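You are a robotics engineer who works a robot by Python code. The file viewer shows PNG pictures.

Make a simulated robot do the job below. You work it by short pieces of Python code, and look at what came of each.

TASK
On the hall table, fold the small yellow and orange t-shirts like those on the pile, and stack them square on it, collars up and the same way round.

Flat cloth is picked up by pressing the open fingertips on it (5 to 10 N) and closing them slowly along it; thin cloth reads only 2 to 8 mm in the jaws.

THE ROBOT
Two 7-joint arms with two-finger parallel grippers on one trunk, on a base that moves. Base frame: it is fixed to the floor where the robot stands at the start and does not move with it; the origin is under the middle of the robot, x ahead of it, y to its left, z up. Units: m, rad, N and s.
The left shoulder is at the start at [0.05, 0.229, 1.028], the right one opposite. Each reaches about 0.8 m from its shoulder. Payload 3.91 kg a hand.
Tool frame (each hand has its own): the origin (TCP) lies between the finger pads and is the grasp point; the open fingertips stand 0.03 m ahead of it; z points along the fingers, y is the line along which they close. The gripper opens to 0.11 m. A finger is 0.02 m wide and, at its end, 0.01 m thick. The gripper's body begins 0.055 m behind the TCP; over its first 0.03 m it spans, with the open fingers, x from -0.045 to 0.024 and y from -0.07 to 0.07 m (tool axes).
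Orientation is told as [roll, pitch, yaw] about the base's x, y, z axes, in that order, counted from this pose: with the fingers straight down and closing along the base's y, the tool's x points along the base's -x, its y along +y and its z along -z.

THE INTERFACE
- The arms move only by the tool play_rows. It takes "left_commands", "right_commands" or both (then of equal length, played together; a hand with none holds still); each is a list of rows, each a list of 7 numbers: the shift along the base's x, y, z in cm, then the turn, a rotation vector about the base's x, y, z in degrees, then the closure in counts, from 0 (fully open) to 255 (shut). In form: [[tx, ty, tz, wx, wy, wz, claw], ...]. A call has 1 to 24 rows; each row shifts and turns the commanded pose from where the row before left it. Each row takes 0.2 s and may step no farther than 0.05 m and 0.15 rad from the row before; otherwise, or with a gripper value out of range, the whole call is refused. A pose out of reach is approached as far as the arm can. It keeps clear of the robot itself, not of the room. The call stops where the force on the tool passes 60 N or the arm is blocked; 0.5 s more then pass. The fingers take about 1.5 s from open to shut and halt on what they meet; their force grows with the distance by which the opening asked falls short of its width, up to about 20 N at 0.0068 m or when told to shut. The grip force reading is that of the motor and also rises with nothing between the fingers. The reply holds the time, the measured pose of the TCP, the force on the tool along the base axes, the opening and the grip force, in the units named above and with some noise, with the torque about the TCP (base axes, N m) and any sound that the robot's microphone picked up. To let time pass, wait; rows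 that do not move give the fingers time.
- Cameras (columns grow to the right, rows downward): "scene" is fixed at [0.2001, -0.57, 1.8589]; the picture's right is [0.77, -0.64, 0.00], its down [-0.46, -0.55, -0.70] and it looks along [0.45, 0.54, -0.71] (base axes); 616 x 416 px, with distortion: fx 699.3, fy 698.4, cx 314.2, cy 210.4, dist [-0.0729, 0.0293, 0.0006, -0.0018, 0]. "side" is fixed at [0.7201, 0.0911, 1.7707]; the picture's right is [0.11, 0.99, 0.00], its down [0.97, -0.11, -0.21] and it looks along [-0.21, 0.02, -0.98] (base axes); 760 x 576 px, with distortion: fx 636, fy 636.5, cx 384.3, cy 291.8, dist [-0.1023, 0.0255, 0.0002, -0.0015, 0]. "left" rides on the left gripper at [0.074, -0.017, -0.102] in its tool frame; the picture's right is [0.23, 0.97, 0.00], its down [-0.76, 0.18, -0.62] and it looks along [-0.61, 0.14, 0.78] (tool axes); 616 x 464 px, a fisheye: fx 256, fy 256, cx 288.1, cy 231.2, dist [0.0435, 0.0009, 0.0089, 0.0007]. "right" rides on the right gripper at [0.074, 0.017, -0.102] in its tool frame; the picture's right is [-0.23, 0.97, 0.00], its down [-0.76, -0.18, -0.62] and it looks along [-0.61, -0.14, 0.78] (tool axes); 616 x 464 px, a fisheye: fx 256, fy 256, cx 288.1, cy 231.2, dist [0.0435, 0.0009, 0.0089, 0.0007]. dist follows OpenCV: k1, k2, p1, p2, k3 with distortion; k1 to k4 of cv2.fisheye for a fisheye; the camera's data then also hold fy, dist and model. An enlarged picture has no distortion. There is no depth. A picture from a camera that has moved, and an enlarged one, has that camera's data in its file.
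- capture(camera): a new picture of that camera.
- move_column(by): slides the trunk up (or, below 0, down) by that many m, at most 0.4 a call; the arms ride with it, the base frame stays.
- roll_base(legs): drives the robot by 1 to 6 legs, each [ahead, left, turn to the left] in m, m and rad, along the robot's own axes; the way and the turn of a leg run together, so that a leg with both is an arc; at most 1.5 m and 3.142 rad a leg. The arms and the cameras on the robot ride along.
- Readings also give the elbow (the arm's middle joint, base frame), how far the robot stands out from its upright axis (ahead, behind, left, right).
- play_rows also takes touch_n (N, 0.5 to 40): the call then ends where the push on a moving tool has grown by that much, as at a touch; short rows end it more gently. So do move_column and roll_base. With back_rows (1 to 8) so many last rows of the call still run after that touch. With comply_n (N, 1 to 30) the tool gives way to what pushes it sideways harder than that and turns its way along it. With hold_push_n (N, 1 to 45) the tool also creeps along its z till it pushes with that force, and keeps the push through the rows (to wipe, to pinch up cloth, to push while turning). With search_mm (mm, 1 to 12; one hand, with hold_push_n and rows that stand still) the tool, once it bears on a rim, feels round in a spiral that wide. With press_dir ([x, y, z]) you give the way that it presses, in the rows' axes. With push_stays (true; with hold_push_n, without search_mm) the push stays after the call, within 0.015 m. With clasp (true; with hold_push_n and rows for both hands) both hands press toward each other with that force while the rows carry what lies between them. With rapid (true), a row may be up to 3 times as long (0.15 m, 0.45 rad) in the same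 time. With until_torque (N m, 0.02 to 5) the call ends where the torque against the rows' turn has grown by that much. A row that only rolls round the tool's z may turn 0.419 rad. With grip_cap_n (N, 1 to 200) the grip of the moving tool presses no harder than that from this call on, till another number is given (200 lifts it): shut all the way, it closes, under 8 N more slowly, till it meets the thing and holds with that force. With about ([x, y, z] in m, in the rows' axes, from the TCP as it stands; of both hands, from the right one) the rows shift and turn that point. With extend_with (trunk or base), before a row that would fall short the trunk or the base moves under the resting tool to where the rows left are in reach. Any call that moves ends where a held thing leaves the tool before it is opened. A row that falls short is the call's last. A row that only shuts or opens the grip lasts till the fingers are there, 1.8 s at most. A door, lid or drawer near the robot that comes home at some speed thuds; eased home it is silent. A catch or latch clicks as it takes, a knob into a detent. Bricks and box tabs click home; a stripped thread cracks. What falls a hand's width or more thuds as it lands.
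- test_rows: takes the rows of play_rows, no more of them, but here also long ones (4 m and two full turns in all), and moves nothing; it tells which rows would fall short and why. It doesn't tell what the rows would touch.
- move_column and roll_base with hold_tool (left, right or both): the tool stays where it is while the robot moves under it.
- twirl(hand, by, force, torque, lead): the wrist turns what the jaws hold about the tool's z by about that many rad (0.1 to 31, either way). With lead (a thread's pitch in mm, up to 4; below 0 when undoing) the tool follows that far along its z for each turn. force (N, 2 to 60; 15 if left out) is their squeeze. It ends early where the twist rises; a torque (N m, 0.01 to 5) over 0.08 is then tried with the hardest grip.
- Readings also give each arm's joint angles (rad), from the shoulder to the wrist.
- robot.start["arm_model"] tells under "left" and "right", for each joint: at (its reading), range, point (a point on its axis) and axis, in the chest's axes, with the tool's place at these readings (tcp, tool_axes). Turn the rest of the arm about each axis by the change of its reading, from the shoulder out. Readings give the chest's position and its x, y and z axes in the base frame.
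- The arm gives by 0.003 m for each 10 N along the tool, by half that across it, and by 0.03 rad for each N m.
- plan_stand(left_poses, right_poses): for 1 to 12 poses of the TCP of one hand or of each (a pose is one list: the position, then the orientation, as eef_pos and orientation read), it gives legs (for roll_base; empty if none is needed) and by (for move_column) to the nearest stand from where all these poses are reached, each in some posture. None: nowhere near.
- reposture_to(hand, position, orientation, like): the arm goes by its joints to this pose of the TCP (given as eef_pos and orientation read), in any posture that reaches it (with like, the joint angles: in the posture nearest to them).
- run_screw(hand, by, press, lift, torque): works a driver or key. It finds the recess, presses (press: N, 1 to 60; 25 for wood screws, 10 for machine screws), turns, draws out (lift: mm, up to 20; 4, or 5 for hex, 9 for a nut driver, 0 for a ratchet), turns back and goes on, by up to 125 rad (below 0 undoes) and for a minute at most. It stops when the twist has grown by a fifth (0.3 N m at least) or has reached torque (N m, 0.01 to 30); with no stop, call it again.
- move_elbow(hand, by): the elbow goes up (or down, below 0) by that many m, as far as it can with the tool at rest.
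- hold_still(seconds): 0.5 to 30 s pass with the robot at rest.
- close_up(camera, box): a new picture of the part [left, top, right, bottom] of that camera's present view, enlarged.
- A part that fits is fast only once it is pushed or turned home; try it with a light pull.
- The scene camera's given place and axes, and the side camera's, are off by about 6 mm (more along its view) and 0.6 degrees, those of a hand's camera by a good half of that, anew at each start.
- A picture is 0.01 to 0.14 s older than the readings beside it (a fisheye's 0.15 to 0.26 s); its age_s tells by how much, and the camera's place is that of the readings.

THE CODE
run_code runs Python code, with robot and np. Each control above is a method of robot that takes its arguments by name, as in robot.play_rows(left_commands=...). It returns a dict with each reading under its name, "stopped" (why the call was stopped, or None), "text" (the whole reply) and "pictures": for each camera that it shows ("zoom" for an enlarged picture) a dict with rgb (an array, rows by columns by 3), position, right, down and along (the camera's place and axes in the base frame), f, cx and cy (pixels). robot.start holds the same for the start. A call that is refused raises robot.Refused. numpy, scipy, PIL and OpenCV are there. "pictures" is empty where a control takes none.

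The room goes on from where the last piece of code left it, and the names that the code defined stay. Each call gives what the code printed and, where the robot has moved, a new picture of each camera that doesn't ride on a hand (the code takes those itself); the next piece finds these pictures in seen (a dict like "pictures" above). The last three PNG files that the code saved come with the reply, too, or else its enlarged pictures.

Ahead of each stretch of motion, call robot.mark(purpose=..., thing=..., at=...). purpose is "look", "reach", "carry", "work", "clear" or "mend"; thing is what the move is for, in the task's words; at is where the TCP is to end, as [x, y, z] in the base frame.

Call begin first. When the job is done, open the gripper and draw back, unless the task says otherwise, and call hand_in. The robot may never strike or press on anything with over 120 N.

Request:
begin()

```text
The code runs in /workdir/runs/start0.
t: 0.0
left_eef_pos: [0.5042, 0.2331, 1.073]
left_orientation: [-0.003, -0.005, 0.005]
left_ft_force: [0.0, 0.0, 0.0]
left_torque: [0.0, 0.0, 0.0]
left_finger_gap: 0.11
left_gripper_force: 0.1
left_joint angles: [2.349, 0.579, -2.091, 1.297, -0.956, 1.705, -2.546]
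left_elbow: [0.248, 0.3839, 1.2089]
right_eef_pos: [0.3238, -0.1401, 1.1383]
right_orientation: [-0.002, 0.002, 0.005]
right_ft_force: [0.0, 0.0, 0.0]
right_torque: [0.0, 0.0, 0.0]
right_finger_gap: 0.11
right_gripper_force: 0.0
right_joint angles: [2.693, 0.607, -1.948, 1.773, -0.642, 1.738, -2.08]
right_elbow: [0.1719, -0.3909, 1.2639]
trunk travel left (down, up): [-0.248, 0.255]
robot x, y, heading: [-0.0003, 0.0001, 0.002]
stands out: [0.55, 0.3, 0.46, 0.46]
chest position: [-0.0, 0.0, 1.0279]
chest axes: [[1.0, 0.0, 0.0], [0.0, 1.0, 0.0], [0.0, 0.0, 1.0]]
at 0 s; pictures: scene, side
```

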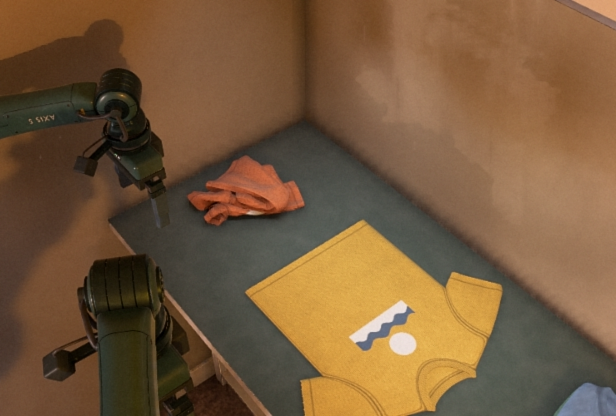

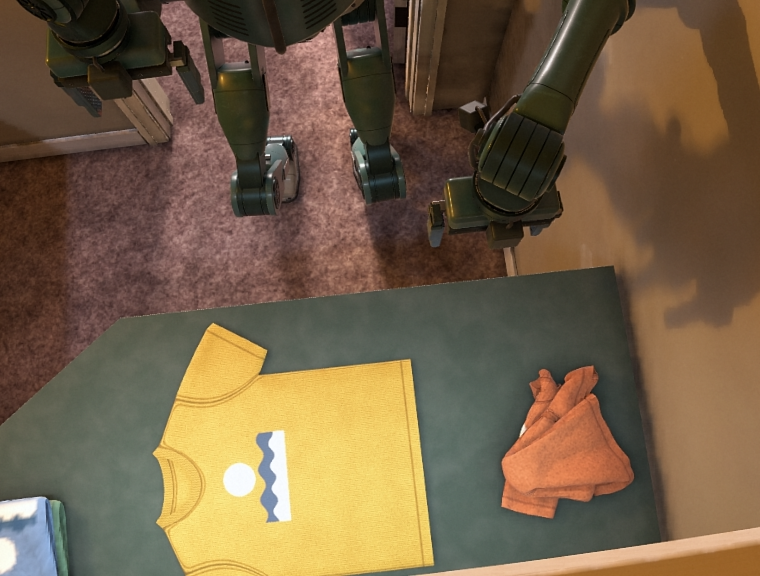

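```python
import numpy as np, cv2, os
from PIL import Image
print(os.getcwd())
print(robot.start.keys())
for k,v in robot.start.items():
    if k not in('pictures','text'): print(k,v)
for c,p in robot.start['pictures'].items():
    print(c,{k:v for k,v in p.items() if k!='rgb'})
P={}
for c in ['left','right']:
    r=robot.capture(camera=c)
    P[c]=r['pictures'][c]
    print(c,{k:v for k,v in P[c].items() if k!='rgb'})
    Image.fromarray(P[c]['rgb']).resize((1232,928),Image.LANCZOS).save(f'{c}0.png')
```

```text
/workdir/runs/start0
dict_keys(['stopped', 'text', 't', 'left_eef_pos', 'left_orientation', 'left_ft_force', 'left_torque', 'left_finger_gap', 'left_gripper_force', 'left_joint angles', 'left_elbow', 'right_eef_pos', 'right_orientation', 'right_ft_force', 'right_torque', 'right_finger_gap', 'right_gripper_force', 'right_joint angles', 'right_elbow', 'trunk travel left (down, up)', 'robot x, y, heading', 'stands out', 'chest position', 'chest axes', 'pictures', 'arm_model'])
stopped None
t 0.0
left_eef_pos [0.5042, 0.2331, 1.073]
left_orientation [-0.003, -0.005, 0.005]
left_ft_force [0.0, 0.0, 0.0]
left_torque [0.0, 0.0, 0.0]
left_finger_gap 0.11
left_gripper_force 0.1
left_joint angles [2.349, 0.579, -2.091, 1.297, -0.956, 1.705, -2.546]
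left_elbow [0.248, 0.3839, 1.2089]
right_eef_pos [0.3238, -0.1401, 1.1383]
right_orientation [-0.002, 0.002, 0.005]
right_ft_force [0.0, 0.0, 0.0]
right_torque [0.0, 0.0, 0.0]
right_finger_gap 0.11
right_gripper_force 0.0
right_joint angles [2.693, 0.607, -1.948, 1.773, -0.642, 1.738, -2.08]
right_elbow [0.1719, -0.3909, 1.2639]
trunk travel left (down, up) [-0.248, 0.255]
robot x, y, heading [-0.0003, 0.0001, 0.002]
stands out [0.55, 0.3, 0.46, 0.46]
chest position [-0.0, 0.0, 1.0279]
chest axes [[1.0, 0.0, 0.0], [0.0, 1.0, 0.0], [0.0, 0.0, 1.0]]
arm_model {'left': {'at': [2.34921, 0.58032, -2.09003, 1.29661, -0.95679, 1.70484, -2.54661], 'range': [[-1.15192, 2.96706], [-0.40143, 2.56563], [-2.56563, 2.56563], [0.03491, 2.51327], [-2.86234, 2.86234], [-2.00713, 2.00713], [-3.00197, 3.00197]], 'point': [[0.05, 0.1646, 0.0], [0.05, 0.229, 0.0], [0.1054, 0.28, 0.0546], [0.2484, 0.3844, 0.1816], [0.3351, 0.3461, 0.2065], [0.503, 0.2338, 0.2352], [0.5033, 0.2336, 0.1802]], 'axis': [[0.0, -1.0, 0.0], [-0.7021, 0.0, 0.7121], [-0.5955, -0.5483, -0.5872], [0.4158, 0.415, -0.8092], [-0.8229, 0.5505, -0.1405], [0.556, 0.8312, 0.0], [-0.0058, 0.0038, 1.0]], 'slides': [False, False, False, False, False, False, False], 'tcp': [0.5041, 0.233, 0.0452], 'tool_axes': [[-1.0, -0.0055, -0.0058], [-0.0054, 1.0, -0.0039], [0.0058, -0.0038, -1.0]]}, 'right': {'at': [2.69357, 0.6072, -1.94709, 1.77413, -0.64298, 1.73765, -2.08043], 'range': [[-1.15192, 2.96706], [-0.40143, 2.56563], [-2.56563, 2.56563], [0.03491, 2.51327], [-2.86234, 2.86234], [-2.00713, 2.00713], [-3.00197, 3.00197]], 'point': [[0.05, -0.1646, 0.0], [0.05, -0.229, 0.0], [0.0831, -0.2821, 0.0688], [0.1715, -0.3906, 0.2359], [0.2266, -0.3158, 0.2673], [0.324, -0.1397, 0.3006], [0.3239, -0.1398, 0.2456]], 'axis': [[0.0, -1.0, 0.0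], [0.9013, 0.0, -0.4331], [0.3557, -0.5705, 0.7403], [-0.7475, 0.3018, 0.5918], [0.4776, 0.8633, 0.163], [-0.875, 0.4841, 0.0002], [-0.0017, -0.0025, -1.0]], 'slides': [False, False, False, False, False, False, False], 'tcp': [0.3237, -0.1402, 0.1106], 'tool_axes': [[-1.0, -0.0044, 0.0017], [-0.0044, 1.0, -0.0025], [-0.0017, -0.0025, -1.0]]}}
scene {'position': array([ 0.2001, -0.57  ,  1.8589]), 'right': array([ 0.7705, -0.6374,  0.    ]), 'down': array([-0.4557, -0.5509, -0.6992]), 'along': array([ 0.4456,  0.5387, -0.715 ]), 'f': 699.3, 'cx': 314.2, 'cy': 210.4, 'fy': 698.4, 'dist': array([-0.0729,  0.0293,  0.0006, -0.0018,  0.    ]), 'model': 'radial', 'age_s': 0.114}
right {'position': array([ 0.2496, -0.1228,  1.2398]), 'right': array([ 0.2224,  0.9749, -0.0046]), 'down': array([ 0.7639, -0.1714,  0.6222]), 'along': array([ 0.6058, -0.1419, -0.7828]), 'f': 256.0, 'cx': 288.1, 'cy': 231.2, 'fy': 256.0, 'dist': array([0.0435, 0.0009, 0.0089, 0.0007]), 'model': 'fisheye', 'age_s': 0.222}
left {'position': array([0.4296, 0.2151, 1.1748]), 'right': array([-0.2329,  0.9725, -0.0067]), 'down': array([0.7572, 0.1857, 0.6262]), 'along': array([ 0.6102,  0.1408, -0.7797]), 'f': 256.0, 'cx': 288.1, 'cy': 231.2, 'fy': 256.0, 'dist': array([0.0435, 0.0009, 0.0089, 0.0007]), 'model': 'fisheye', 'age_s': 0.213}
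side {'position': array([0.7201, 0.0911, 1.7707]), 'right': array([0.1109, 0.9938, 0.    ]), 'down': array([ 0.9719, -0.1084, -0.2091]), 'along': array([-0.2078,  0.0232, -0.9779]), 'f': 636.0, 'cx': 384.3, 'cy': 291.8, 'fy': 636.5, 'dist': array([-0.1023,  0.0255,  0.0002, -0.0015,  0.    ]), 'model': 'radial', 'age_s': 0.107}
left {'position': array([0.4296, 0.2151, 1.1748]), 'right': array([-0.2329,  0.9725, -0.0067]), 'down': array([0.7572, 0.1857, 0.6262]), 'along': array([ 0.6102,  0.1408, -0.7797]), 'f': 256.0, 'cx': 288.1, 'cy': 231.2, 'fy': 256.0, 'dist': array([0.0435, 0.0009, 0.0089, 0.0007]), 'model': 'fisheye', 'age_s': 0.213}
right {'position': array([ 0.2496, -0.1228,  1.2398]), 'right': array([ 0.2224,  0.9749, -0.0046]), 'down': array([ 0.7639, -0.1714,  0.6222]), 'along': array([ 0.6058, -0.1419, -0.7828]), 'f': 256.0, 'cx': 288.1, 'cy': 231.2, 'fy': 256.0, 'dist': array([0.0435, 0.0009, 0.0089, 0.0007]), 'model': 'fisheye', 'age_s': 0.222}
at 0 s; pictures: left0.png, right0.png
```

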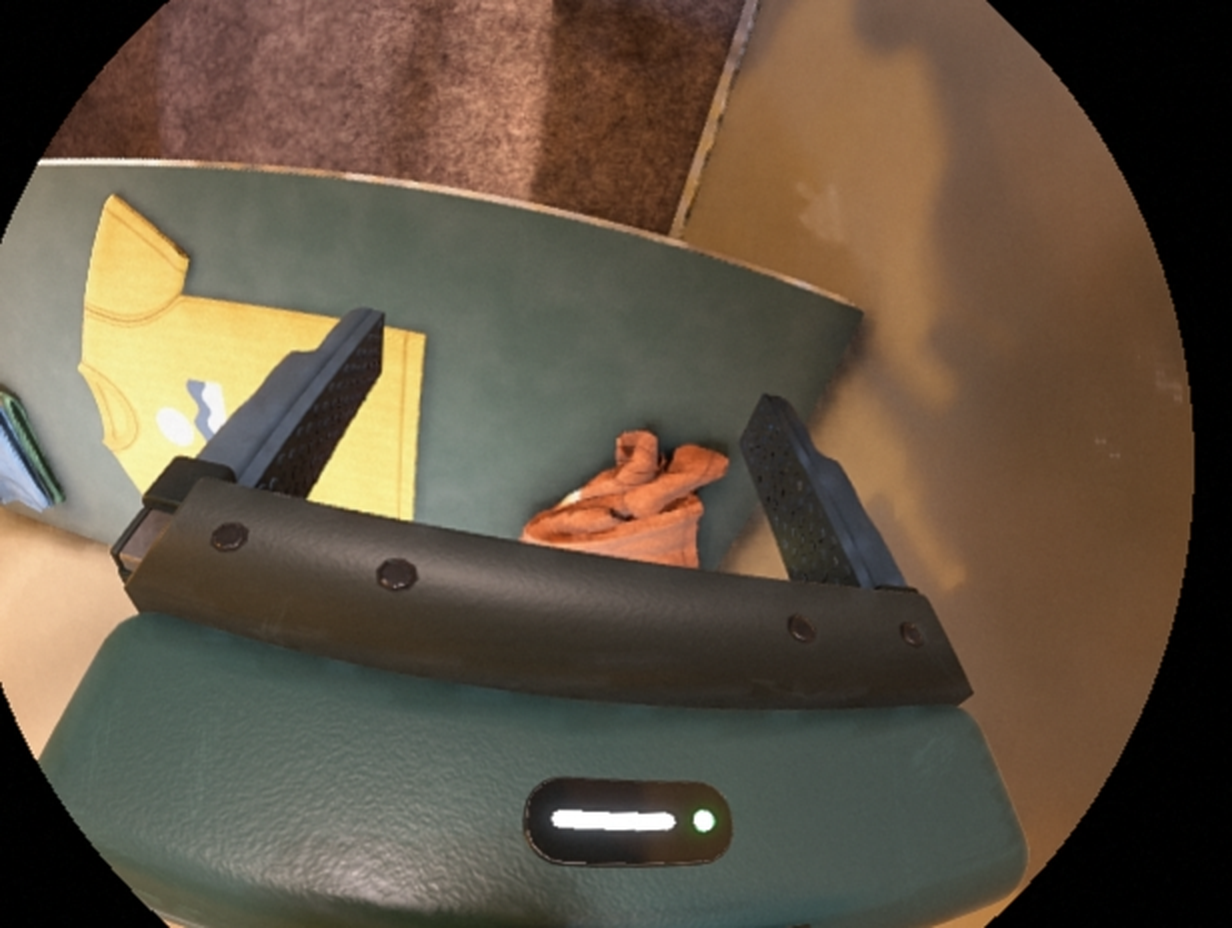

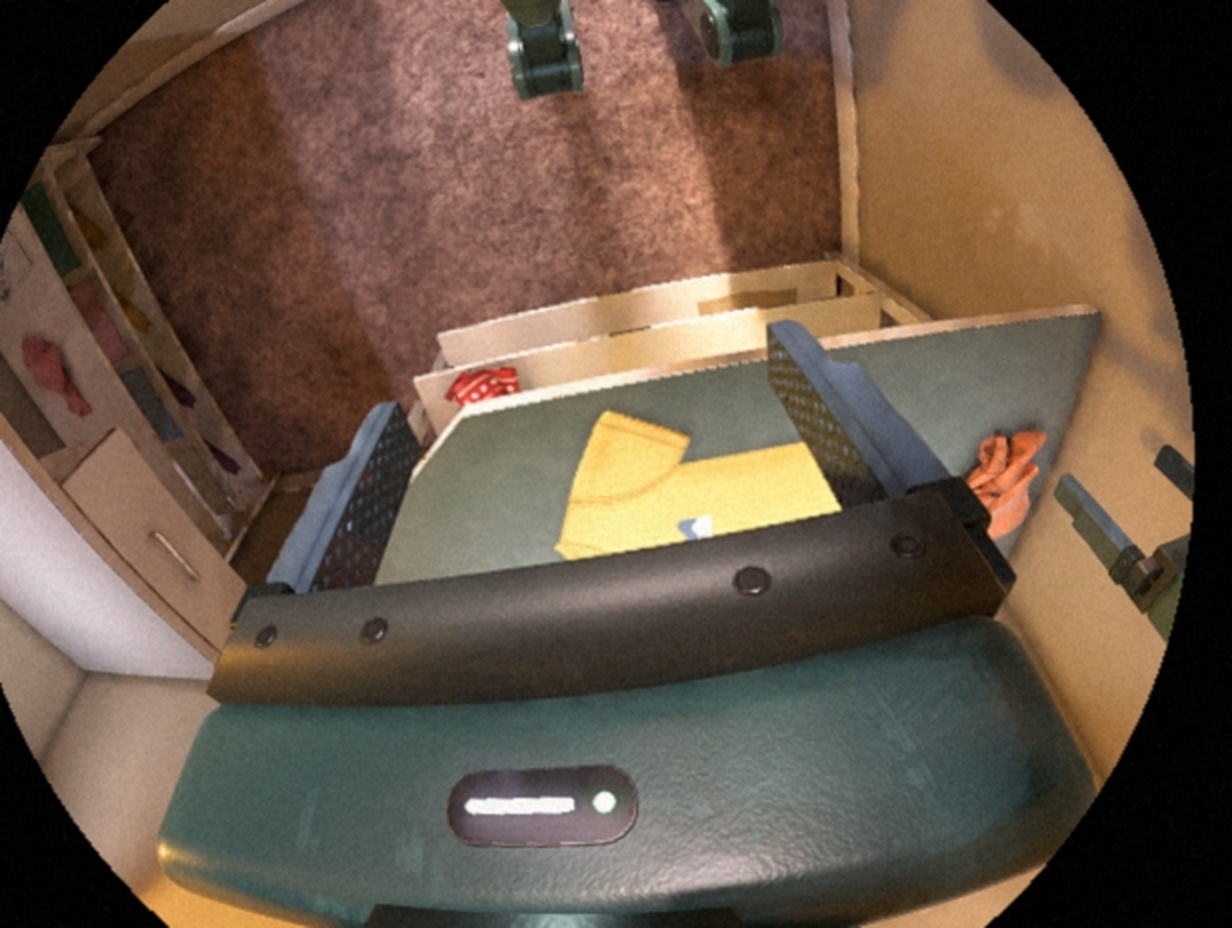

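```python
def Kof(p): return np.array([[p['f'],0,p['cx']],[0,p.get('fy',p['f']),p['cy']],[0,0,1.]])
def Rof(p): return np.array([p['right'],p['down'],p['along']],float)
def ray(p,uv):
    uv=np.array(uv,float).reshape(-1,1,2)
    m=p.get('model')
    if m=='fisheye': n=cv2.fisheye.undistortPoints(uv,Kof(p),np.array(p['dist'],float))
    elif p.get('dist') is not None: n=cv2.undistortPoints(uv,Kof(p),np.array(p['dist'],float))
    else: n=cv2.undistortPoints(uv,Kof(p),None)
    n=n.reshape(-1,2); d=np.c_[n,np.ones(len(n))]@Rof(p)
    return d/np.linalg.norm(d,axis=1)[:,None]
def onz(p,uv,z):
    d=ray(p,uv); o=np.array(p['position']); t=(z-o[2])/d[:,2]
    return o+d*t[:,None]
def proj(p,X):
    X=np.array(X,float).reshape(-1,3); c=(X-np.array(p['position']))@Rof(p).T
    m=p.get('model')
    if m=='fisheye':
        r=np.hypot(c[:,0],c[:,1])+1e-12; th=np.arctan2(r,c[:,2]); k=p['dist']
        td=th*(1+k[0]*th**2+k[1]*th**4+k[2]*th**6+k[3]*th**8)
        x=c[:,0]/r*td; y=c[:,1]/r*td
    else:
        x=c[:,0]/c[:,2]; y=c[:,1]/c[:,2]
        if p.get('dist') is not None:
            k=p['dist']; r2=x*x+y*y; s=1+k[0]*r2+k[1]*r2**2+k[4]*r2**3
            x,y=x*s+2*k[2]*x*y+k[3]*(r2+2*x*x), y*s+k[2]*(r2+2*y*y)+2*k[3]*x*y
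    return np.c_[x*p['f']+p['cx'],y*p.get('fy',p['f'])+p['cy']]
def tri(obs):
    A=np.zeros((3,3));b=np.zeros(3);L=[]
    for p,uv in obs:
        d=ray(p,uv)[0];o=np.array(p['position']);M=np.eye(3)-np.outer(d,d);A+=M;b+=M@o;L.append((M,o))
    X=np.linalg.solve(A,b)
    return X,[round(float(np.linalg.norm(M@(X-o))),4) for M,o in L]
S0=robot.start['pictures']
print('hem near',tri([(S0['scene'],(245,292)),(S0['side'],(411,359)),(P['left'],(213,167))]))
print('hem far',tri([(S0['scene'],(364,220)),(S0['side'],(434,565))]))
print('table corner',tri([(S0['scene'],(108,220)),(S0['side'],(613,266)),(P['left'],(431,156))]))
print('sleeve',tri([(S0['scene'],(301,380)),(S0['side'],(267,350)),(P['left'],(94,130))]))
print('sun',tri([(S0['scene'],(402,343)),(S0['side'],(239,479)),(P['left'],(88,213))]))
r=robot.close_up(camera='side',box=[0,426,200,576]); Image.fromarray(r['pictures']['zoom']['rgb']).save('a.png')
r=robot.close_up(camera='scene',box=[496,336,616,416]); Image.fromarray(r['pictures']['zoom']['rgb']).save('b.png')
r=robot.close_up(camera='side',box=[460,350,690,530]); Image.fromarray(r['pictures']['zoom']['rgb']).save('c.png')
print(r['pictures']['zoom']['rgb'].shape,{k:v for k,v in r['pictures']['zoom'].items() if k!='rgb'})
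```

```text
hem near (array([0.61980948, 0.1391217 , 0.806209  ]), [0.0024, 0.005, 0.0048])
hem far (array([0.92574939, 0.14194866, 0.79610607]), [0.0008, 0.0008])
table corner (array([0.51061085, 0.48380348, 0.79493812]), [0.0025, 0.0009, 0.0026])
sleeve (array([ 0.58176046, -0.07688346,  0.81156353]), [0.003, 0.0058, 0.0045])
sun (array([ 0.76734583, -0.13301447,  0.8102581 ]), [0.0032, 0.0058, 0.0045])
(575, 760, 3) {'position': array([0.7201, 0.0911, 1.7707]), 'right': array([0.1109, 0.9938, 0.    ]), 'down': array([ 0.9719, -0.1084, -0.2091]), 'along': array([-0.2078,  0.0232, -0.9779]), 'f': 1932.3, 'cx': -219.0, 'cy': -177.2, 'age_s': 0.107}
at 0 s; pictures: a.png, b.png, c.png
```

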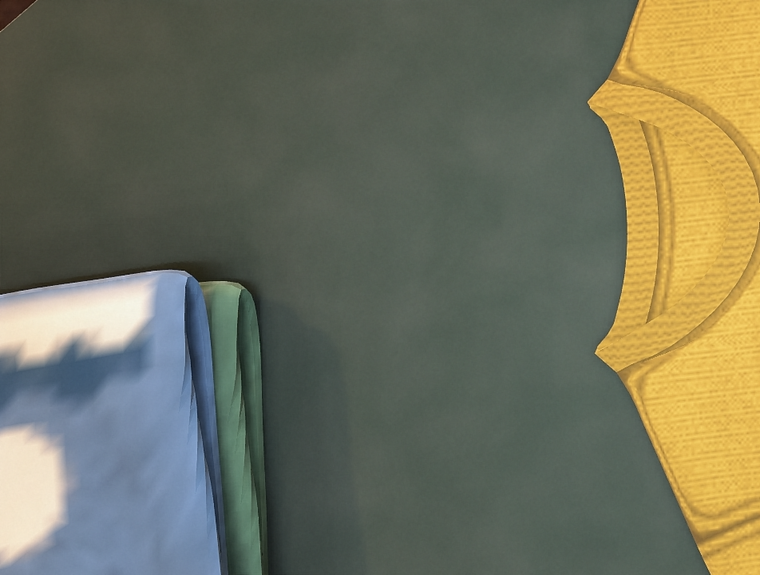

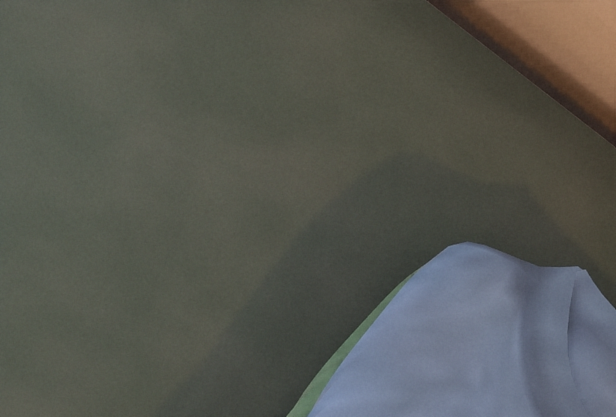

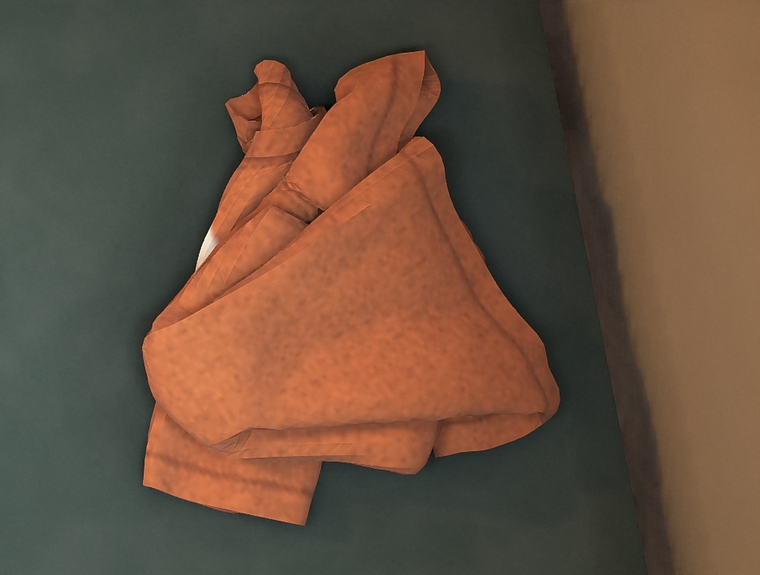

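```python
ZT=0.80
def ortho(p,z=ZT,xr=(0.4,1.15),yr=(-0.85,0.6),s=900,grid=0.05,name=None):
    # image: right = +y, down = +x (as the side camera)
    ys=np.arange(yr[0],yr[1],1/s); xs=np.arange(xr[0],xr[1],1/s)
    Y,X=np.meshgrid(ys,xs)
    pts=np.c_[X.ravel(),Y.ravel(),np.full(X.size,z)]
    uv=proj(p,pts)
    c=(pts-np.array(p['position']))@Rof(p).T
    if p.get('model')!='fisheye':
        bad=(c[:,2]<=0)|(np.hypot(c[:,0],c[:,1])/c[:,2]>1.0); uv[bad]=-10
    uv=uv.reshape(*X.shape,2).astype(np.float32)
    im=cv2.remap(p['rgb'],uv[...,0],uv[...,1],cv2.INTER_CUBIC).copy()
    if grid:
        ov=im.copy()
        for gx in np.arange(np.ceil(xr[0]/grid)*grid,xr[1],grid):
            v=int(round((gx-xr[0])*s)); cv2.line(ov,(0,v),(im.shape[1],v),(255,255,255),1)
        for gy in np.arange(np.ceil(yr[0]/grid)*grid,yr[1],grid):
            u=int(round((gy-yr[0])*s)); cv2.line(ov,(u,0),(u,im.shape[0]),(255,255,255),1)
        im=cv2.addWeighted(im,0.78,ov,0.22,0)
        for gx in np.arange(np.ceil(xr[0]/grid)*grid,xr[1],grid):
            v=int(round((gx-xr[0])*s)); cv2.putText(im,f'{gx:.2f}',(2,v+4),cv2.FONT_HERSHEY_SIMPLEX,0.4,(0,255,255),1,cv2.LINE_AA)
        for gy in np.arange(np.ceil(yr[0]/grid)*grid,yr[1],grid):
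            u=int(round((gy-yr[0])*s)); cv2.putText(im,f'{gy:.2f}',(u-17,12),cv2.FONT_HERSHEY_SIMPLEX,0.36,(0,255,255),1,cv2.LINE_AA)
    if name: Image.fromarray(im).save(name)
    return im
ortho(S0['side'],name='a.png');ortho(S0['scene'],name='b.png');ortho(P['left'],name='c.png');
```

```text
at 0 s; pictures: a.png, b.png, c.png
```

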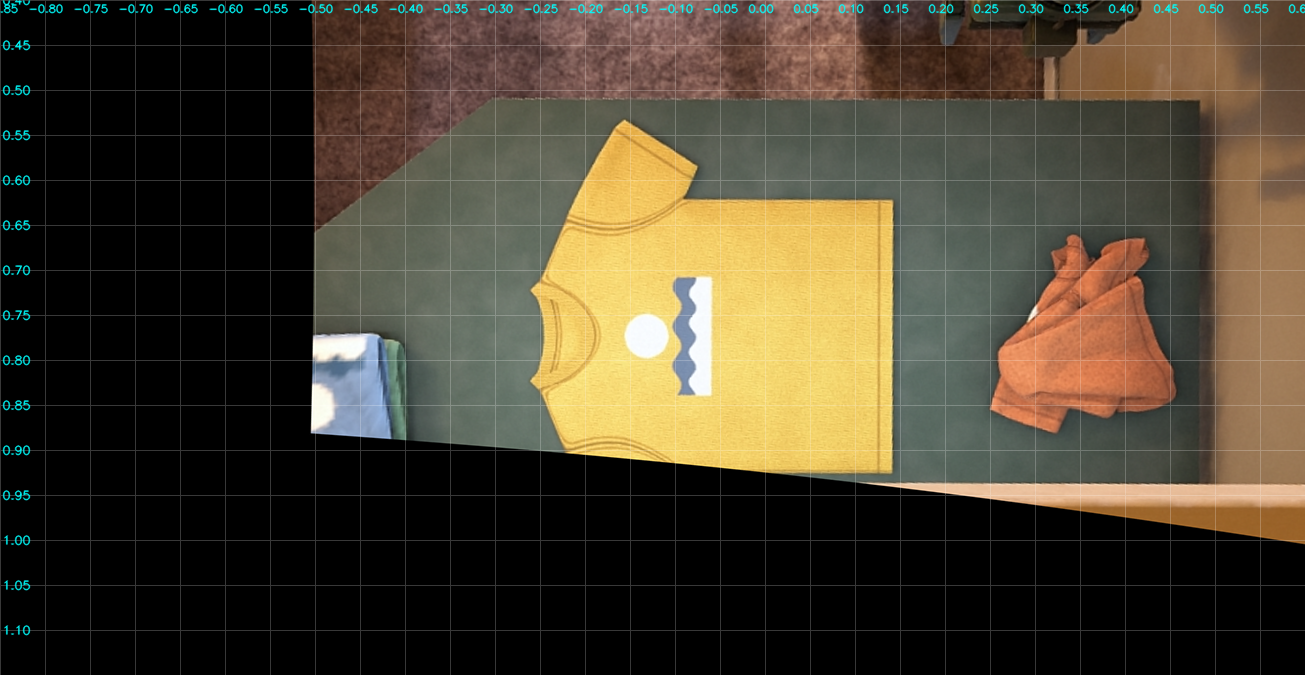

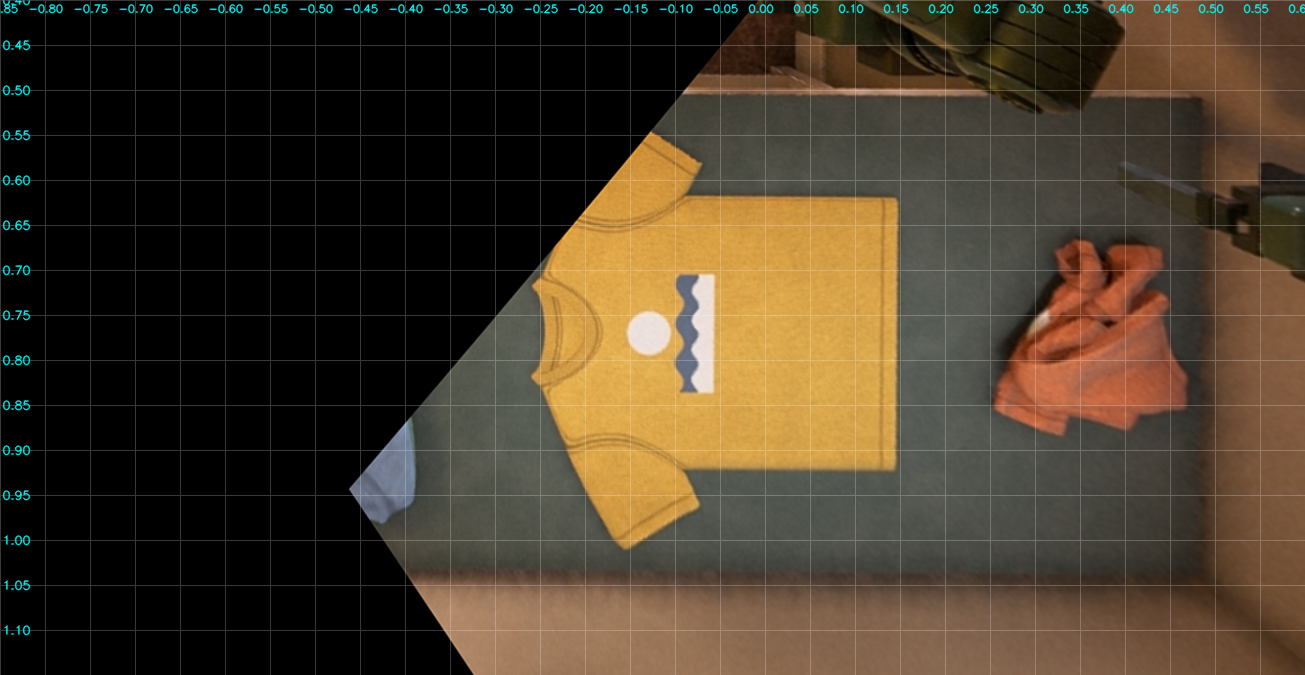

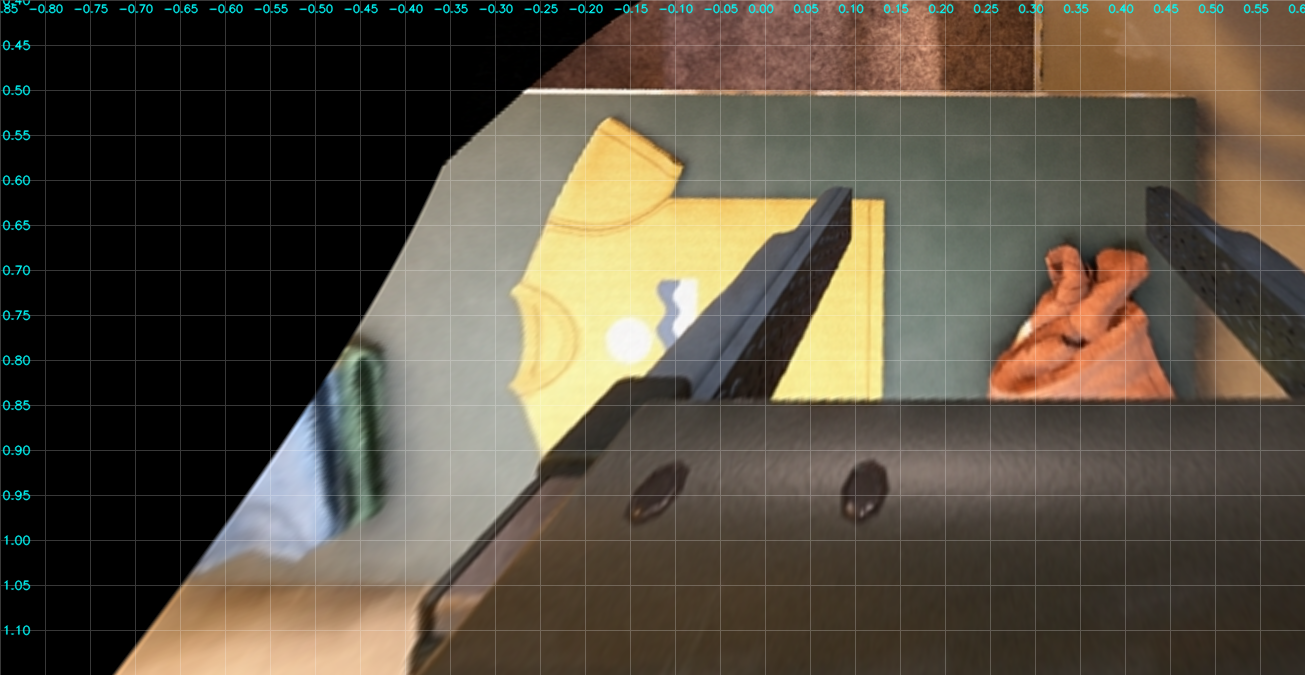

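```python
print('knee R',tri([(S0['side'],(255,214)),(P['right'],(273,47))]))
print('knee L',tri([(S0['side'],(381,200)),(P['right'],(372,31))]))
# shelf edge in the x-z plane
def xz(p,uv):
    d=ray(p,uv)[0];o=p['position'];return np.array([o[0],o[2]]),np.array([d[0],d[2]])
o1,d1=xz(S0['side'],(650,543));o2,d2=xz(S0['scene'],(585,16))
t=np.linalg.solve(np.c_[d1,-d2],o2-o1);print('shelf',o1+t[0]*d1)
r=robot.close_up(camera='scene',box=[496,0,616,80]); Image.fromarray(r['pictures']['zoom']['rgb']).save('a.png')
r=robot.close_up(camera='right',box=[180,100,480,260]); Image.fromarray(r['pictures']['zoom']['rgb']).save('b.png')
r=robot.close_up(camera='left',box=[0,180,70,270]); Image.fromarray(r['pictures']['zoom']['rgb']).save('c.png')
for x in (0.65,0.75,0.85,0.95):
  for pit in (0,-0.5):
    print(x,pit,robot.plan_stand(left_poses=[[x,0.13,0.83,0,pit,0]],right_poses=[[x,-0.2,0.83,0,pit,0]]))
```

```text
knee R (array([ 0.20865685, -0.1593176 ,  0.37266555]), [0.0064, 0.0064])
knee L (array([0.21357056, 0.13945883, 0.39293476]), [0.0009, 0.0009])
shelf [0.77601546 1.52015645]
0.65 0 {'stopped': None, 'text': 'legs: [[0.15, 0.0, 0.0]]\nby: 0.0', 'legs': [[0.15, 0.0, 0.0]], 'by': 0.0, 'pictures': {}}
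0.65 -0.5 {'stopped': None, 'text': 'legs: [[0.075, 0.0, 0.0]]\nby: 0.0', 'legs': [[0.075, 0.0, 0.0]], 'by': 0.0, 'pictures': {}}
0.75 0 {'stopped': None, 'text': 'legs: [[0.225, 0.0, 0.0]]\nby: 0.0', 'legs': [[0.225, 0.0, 0.0]], 'by': 0.0, 'pictures': {}}
0.75 -0.5 {'stopped': None, 'text': 'legs: [[0.15, 0.0, 0.0]]\nby: 0.0', 'legs': [[0.15, 0.0, 0.0]], 'by': 0.0, 'pictures': {}}
0.85 0 {'stopped': None, 'text': 'legs: [[0.3, 0.0, 0.0]]\nby: 0.0', 'legs': [[0.3, 0.0, 0.0]], 'by': 0.0, 'pictures': {}}
0.85 -0.5 {'stopped': None, 'text': 'legs: [[0.225, 0.0, 0.0]]\nby: 0.0', 'legs': [[0.225, 0.0, 0.0]], 'by': 0.0, 'pictures': {}}
0.95 0 {'stopped': None, 'text': 'legs: None\nby: None', 'legs': None, 'by': None, 'pictures': {}}
0.95 -0.5 {'stopped': None, 'text': 'legs: [[0.3, 0.0, 0.0]]\nby: 0.0', 'legs': [[0.3, 0.0, 0.0]], 'by': 0.0, 'pictures': {}}
at 0 s; pictures: scene, side, a.png, b.png, c.png
```

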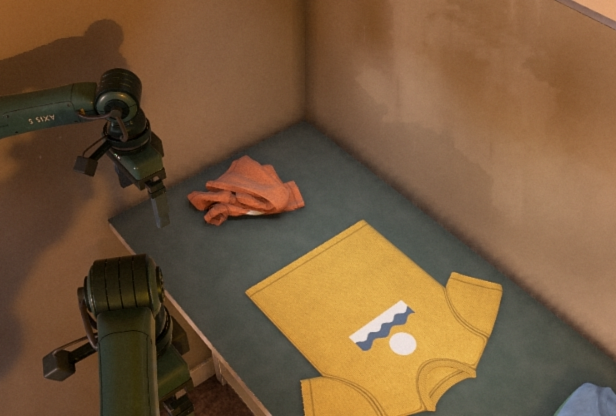

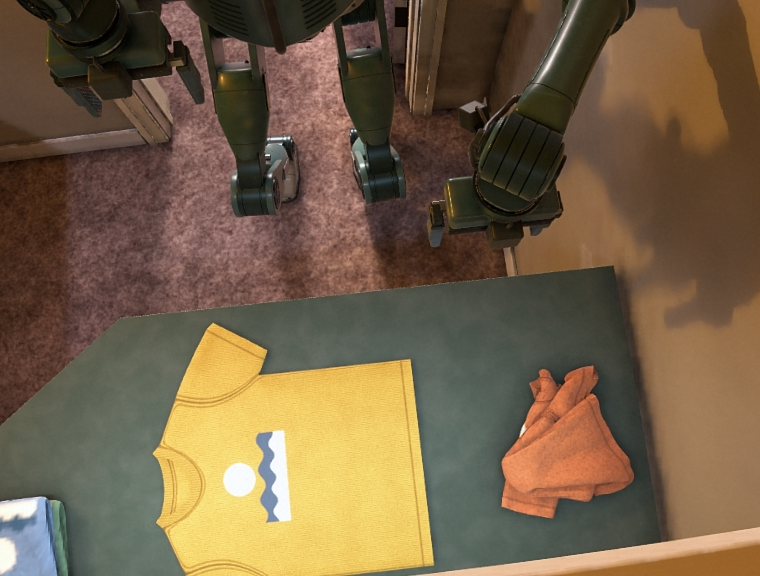

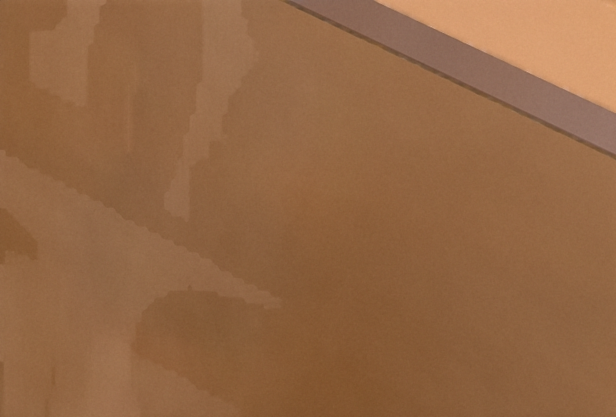

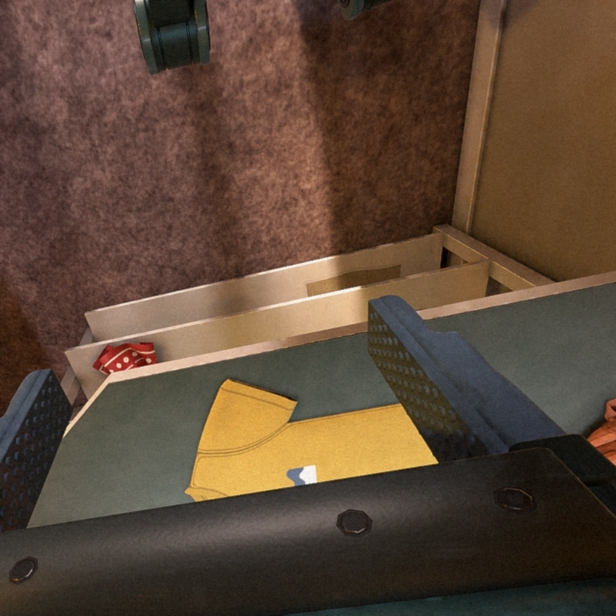

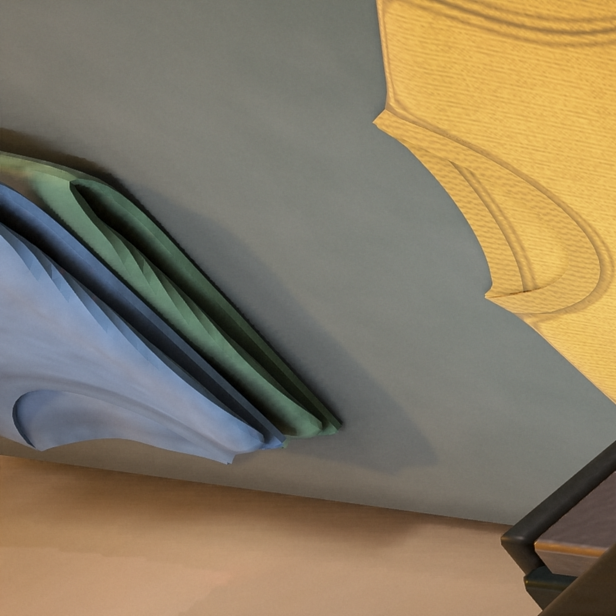

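```python
Z={}
for n,(c,b) in enumerate([('left',[0,150,30,290]),('side',[0,400,100,576]),('scene',[560,300,616,416])]):
    r=robot.close_up(camera=c,box=b); Z[c]=r['pictures']['zoom']; Image.fromarray(Z[c]['rgb']).save('abc'[n]+'.png')
    print({k:v for k,v in Z[c].items() if k!='rgb'})
```

```text
{'position': array([0.4296, 0.2151, 1.1748]), 'right': array([-0.2329,  0.9725, -0.0067]), 'down': array([0.7572, 0.1857, 0.6262]), 'along': array([ 0.6102,  0.1408, -0.7797]), 'f': 688.3, 'cx': 1440.8, 'cy': 360.5, 'age_s': 0.213}
{'position': array([0.7201, 0.0911, 1.7707]), 'right': array([0.1109, 0.9938, 0.    ]), 'down': array([ 0.9719, -0.1084, -0.2091]), 'along': array([-0.2078,  0.0232, -0.9779]), 'f': 1934.1, 'cx': 1253.2, 'cy': -336.1, 'age_s': 0.107}
{'position': array([ 0.2001, -0.57  ,  1.8589]), 'right': array([ 0.7705, -0.6374,  0.    ]), 'down': array([-0.4557, -0.5509, -0.6992]), 'along': array([ 0.4456,  0.5387, -0.715 ]), 'f': 2446.6, 'cx': -507.3, 'cy': -317.2, 'age_s': 0.114}
at 0 s; pictures: a.png, b.png, c.png
```

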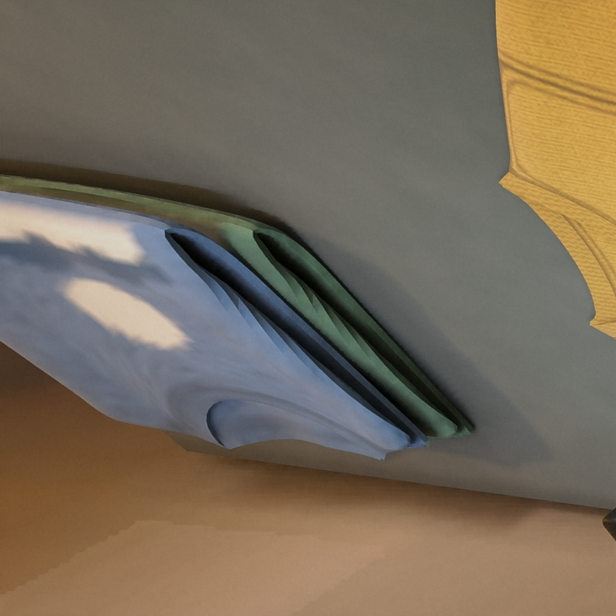

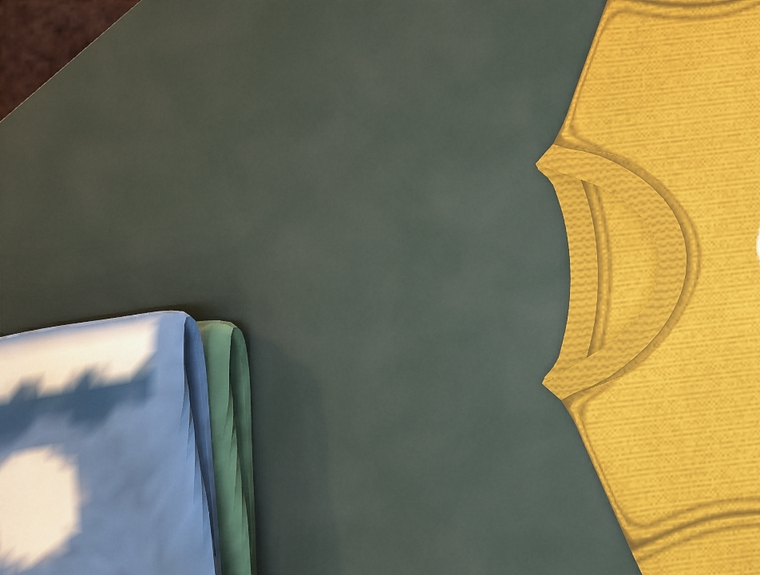

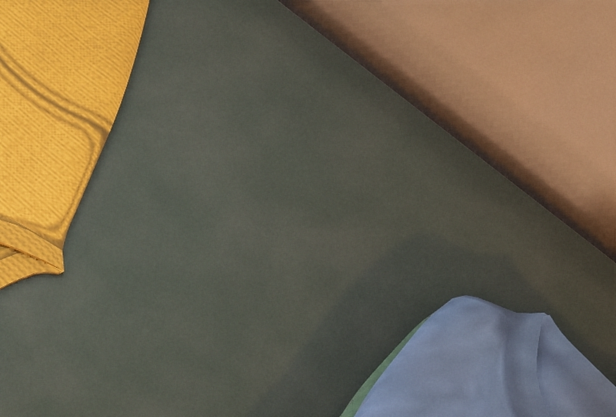

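```python
print('blue corner',tri([(Z['side'],(187,312)),(Z['left'],(170,230))]))
print('green corner',tri([(Z['side'],(232,322)),(Z['left'],(257,231))]))
print('sun',tri([(Z['side'],(25,506)),(Z['left'],(128,313))]))
print('collar pt',tri([(Z['scene'],(545,313)),(Z['left'],(384,458))]))
print('collar pt b',tri([(Z['scene'],(545,313)),(Z['left'],(229,447))]))
print('yellow collar far',tri([(Z['scene'],(63,273)),(Z['left'],(591,326)),(Z['side'],(543,383))]))
print('yellow collar near',tri([(Z['left'],(499,182)),(Z['side'],(536,164))]))
ims=[ortho(Z[c],z=0.84,xr=(0.7,1.08),yr=(-0.68,-0.3),s=1200) for c in ['left','side','scene']]
Image.fromarray(np.hstack(ims)).save('a.png')
```

```text
blue corner (array([ 0.76603593, -0.40802003,  0.84517488]), [0.0054, 0.0054])
green corner (array([ 0.77433484, -0.39728963,  0.82572348]), [0.0049, 0.0049])
sun (array([ 0.84073365, -0.48086833,  0.844989  ]), [0.0065, 0.0065])
collar pt (array([ 0.95093895, -0.43010495,  0.84282646]), [0.0018, 0.0018])
collar pt b (array([ 0.90797924, -0.43936808,  0.88676898]), [0.0071, 0.0071])
yellow collar far (array([ 0.81783465, -0.26243748,  0.80925922]), [0.0051, 0.0057, 0.0074])
yellow collar near (array([ 0.71759176, -0.25983268,  0.81265036]), [0.0062, 0.0062])
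at 0 s; pictures: a.png
```

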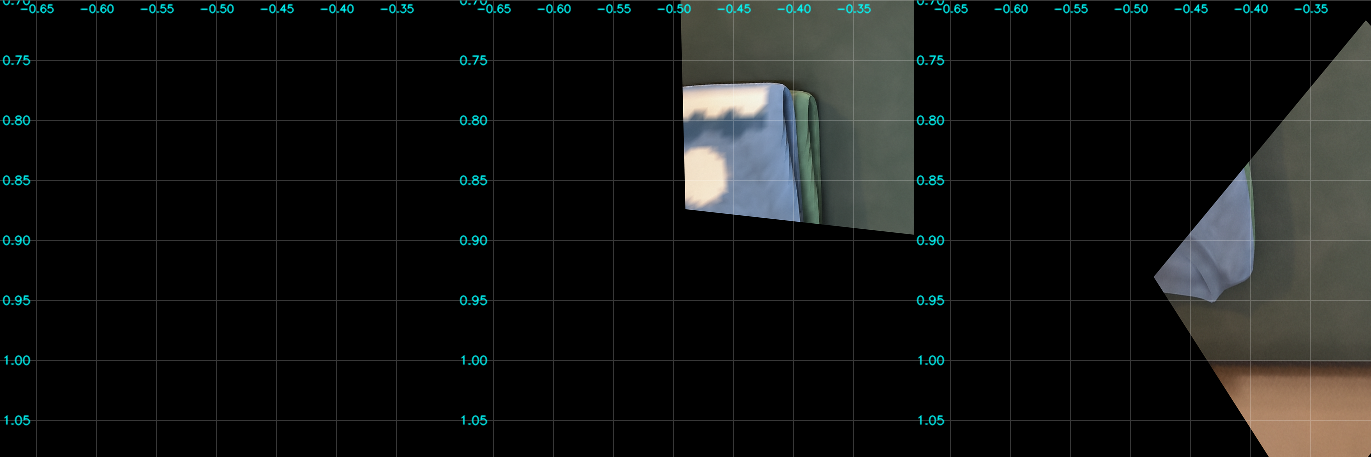

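```python
def ortho(p,z=ZT,xr=(0.4,1.15),yr=(-0.85,0.6),s=900,grid=0.05,name=None):
    ys=np.arange(yr[0],yr[1],1/s); xs=np.arange(xr[0],xr[1],1/s)
    Y,X=np.meshgrid(ys,xs)
    pts=np.c_[X.ravel(),Y.ravel(),np.full(X.size,z)]
    uv=proj(p,pts)
    c=(pts-np.array(p['position']))@Rof(p).T
    if p.get('model')=='radial':
        bad=(c[:,2]<=0)|(np.hypot(c[:,0],c[:,1])/c[:,2]>1.0); uv[bad]=-10
    elif p.get('model')!='fisheye': uv[c[:,2]<=0]=-10
    uv=np.clip(uv,-20,5000).reshape(*X.shape,2).astype(np.float32)
    im=cv2.remap(p['rgb'],uv[...,0],uv[...,1],cv2.INTER_CUBIC).copy()
    if grid:
        ov=im.copy()
        for gx in np.arange(np.ceil(xr[0]/grid)*grid,xr[1],grid):
            v=int(round((gx-xr[0])*s)); cv2.line(ov,(0,v),(im.shape[1],v),(255,255,255),1)
        for gy in np.arange(np.ceil(yr[0]/grid)*grid,yr[1],grid):
            u=int(round((gy-yr[0])*s)); cv2.line(ov,(u,0),(u,im.shape[0]),(255,255,255),1)
        im=cv2.addWeighted(im,0.78,ov,0.22,0)
        for gx in np.arange(np.ceil(xr[0]/grid)*grid,xr[1],grid):
            v=int(round((gx-xr[0])*s)); cv2.putText(im,f'{gx:.2f}',(2,v+4),cv2.FONT_HERSHEY_SIMPLEX,0.4,(0,255,255),1,cv2.LINE_AA)
        for gy in np.arange(np.ceil(yr[0]/grid)*grid,yr[1],grid):
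            u=int(round((gy-yr[0])*s)); cv2.putText(im,f'{gy:.2f}',(u-17,12),cv2.FONT_HERSHEY_SIMPLEX,0.36,(0,255,255),1,cv2.LINE_AA)
    if name: Image.fromarray(im).save(name)
    return im
r=robot.close_up(camera='left',box=[0,110,20,330]); Z['left2']=r['pictures']['zoom']
ims=[ortho(Z[c],z=0.848,xr=(0.65,1.08),yr=(-0.72,-0.3),s=1400) for c in ['left','left2']]
Image.fromarray(np.hstack(ims)).save('a.png')
Image.fromarray(Z['left2']['rgb']).save('b.png')
```

```text
at 0 s; pictures: a.png, b.png
```

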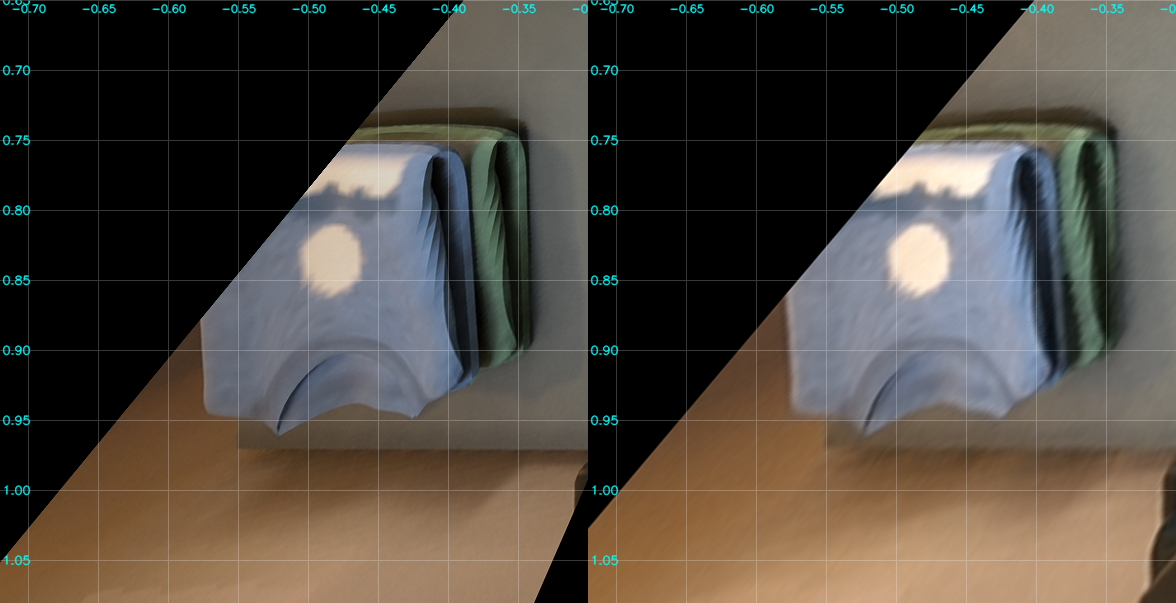

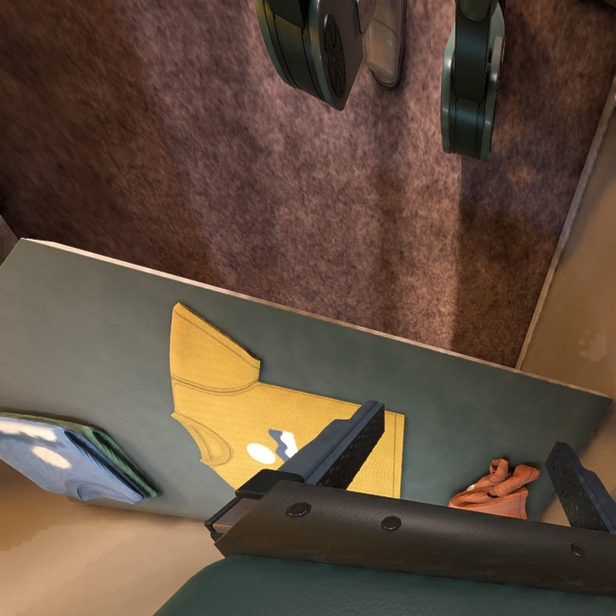

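```python
for n,(c,b) in enumerate([('side',[510,355,620,440]),('scene',[180,145,310,235]),('left',[250,205,370,290])]):
    r=robot.close_up(camera=c,box=b); Z[c+'o']=r['pictures']['zoom']; im=Image.fromarray(Z[c+'o']['rgb']); im.resize((im.width*3//2,im.height*3//2),Image.LANCZOS).save('abc'[n]+'.png')
```

```text
at 0 s; pictures: a.png, b.png, c.png
```

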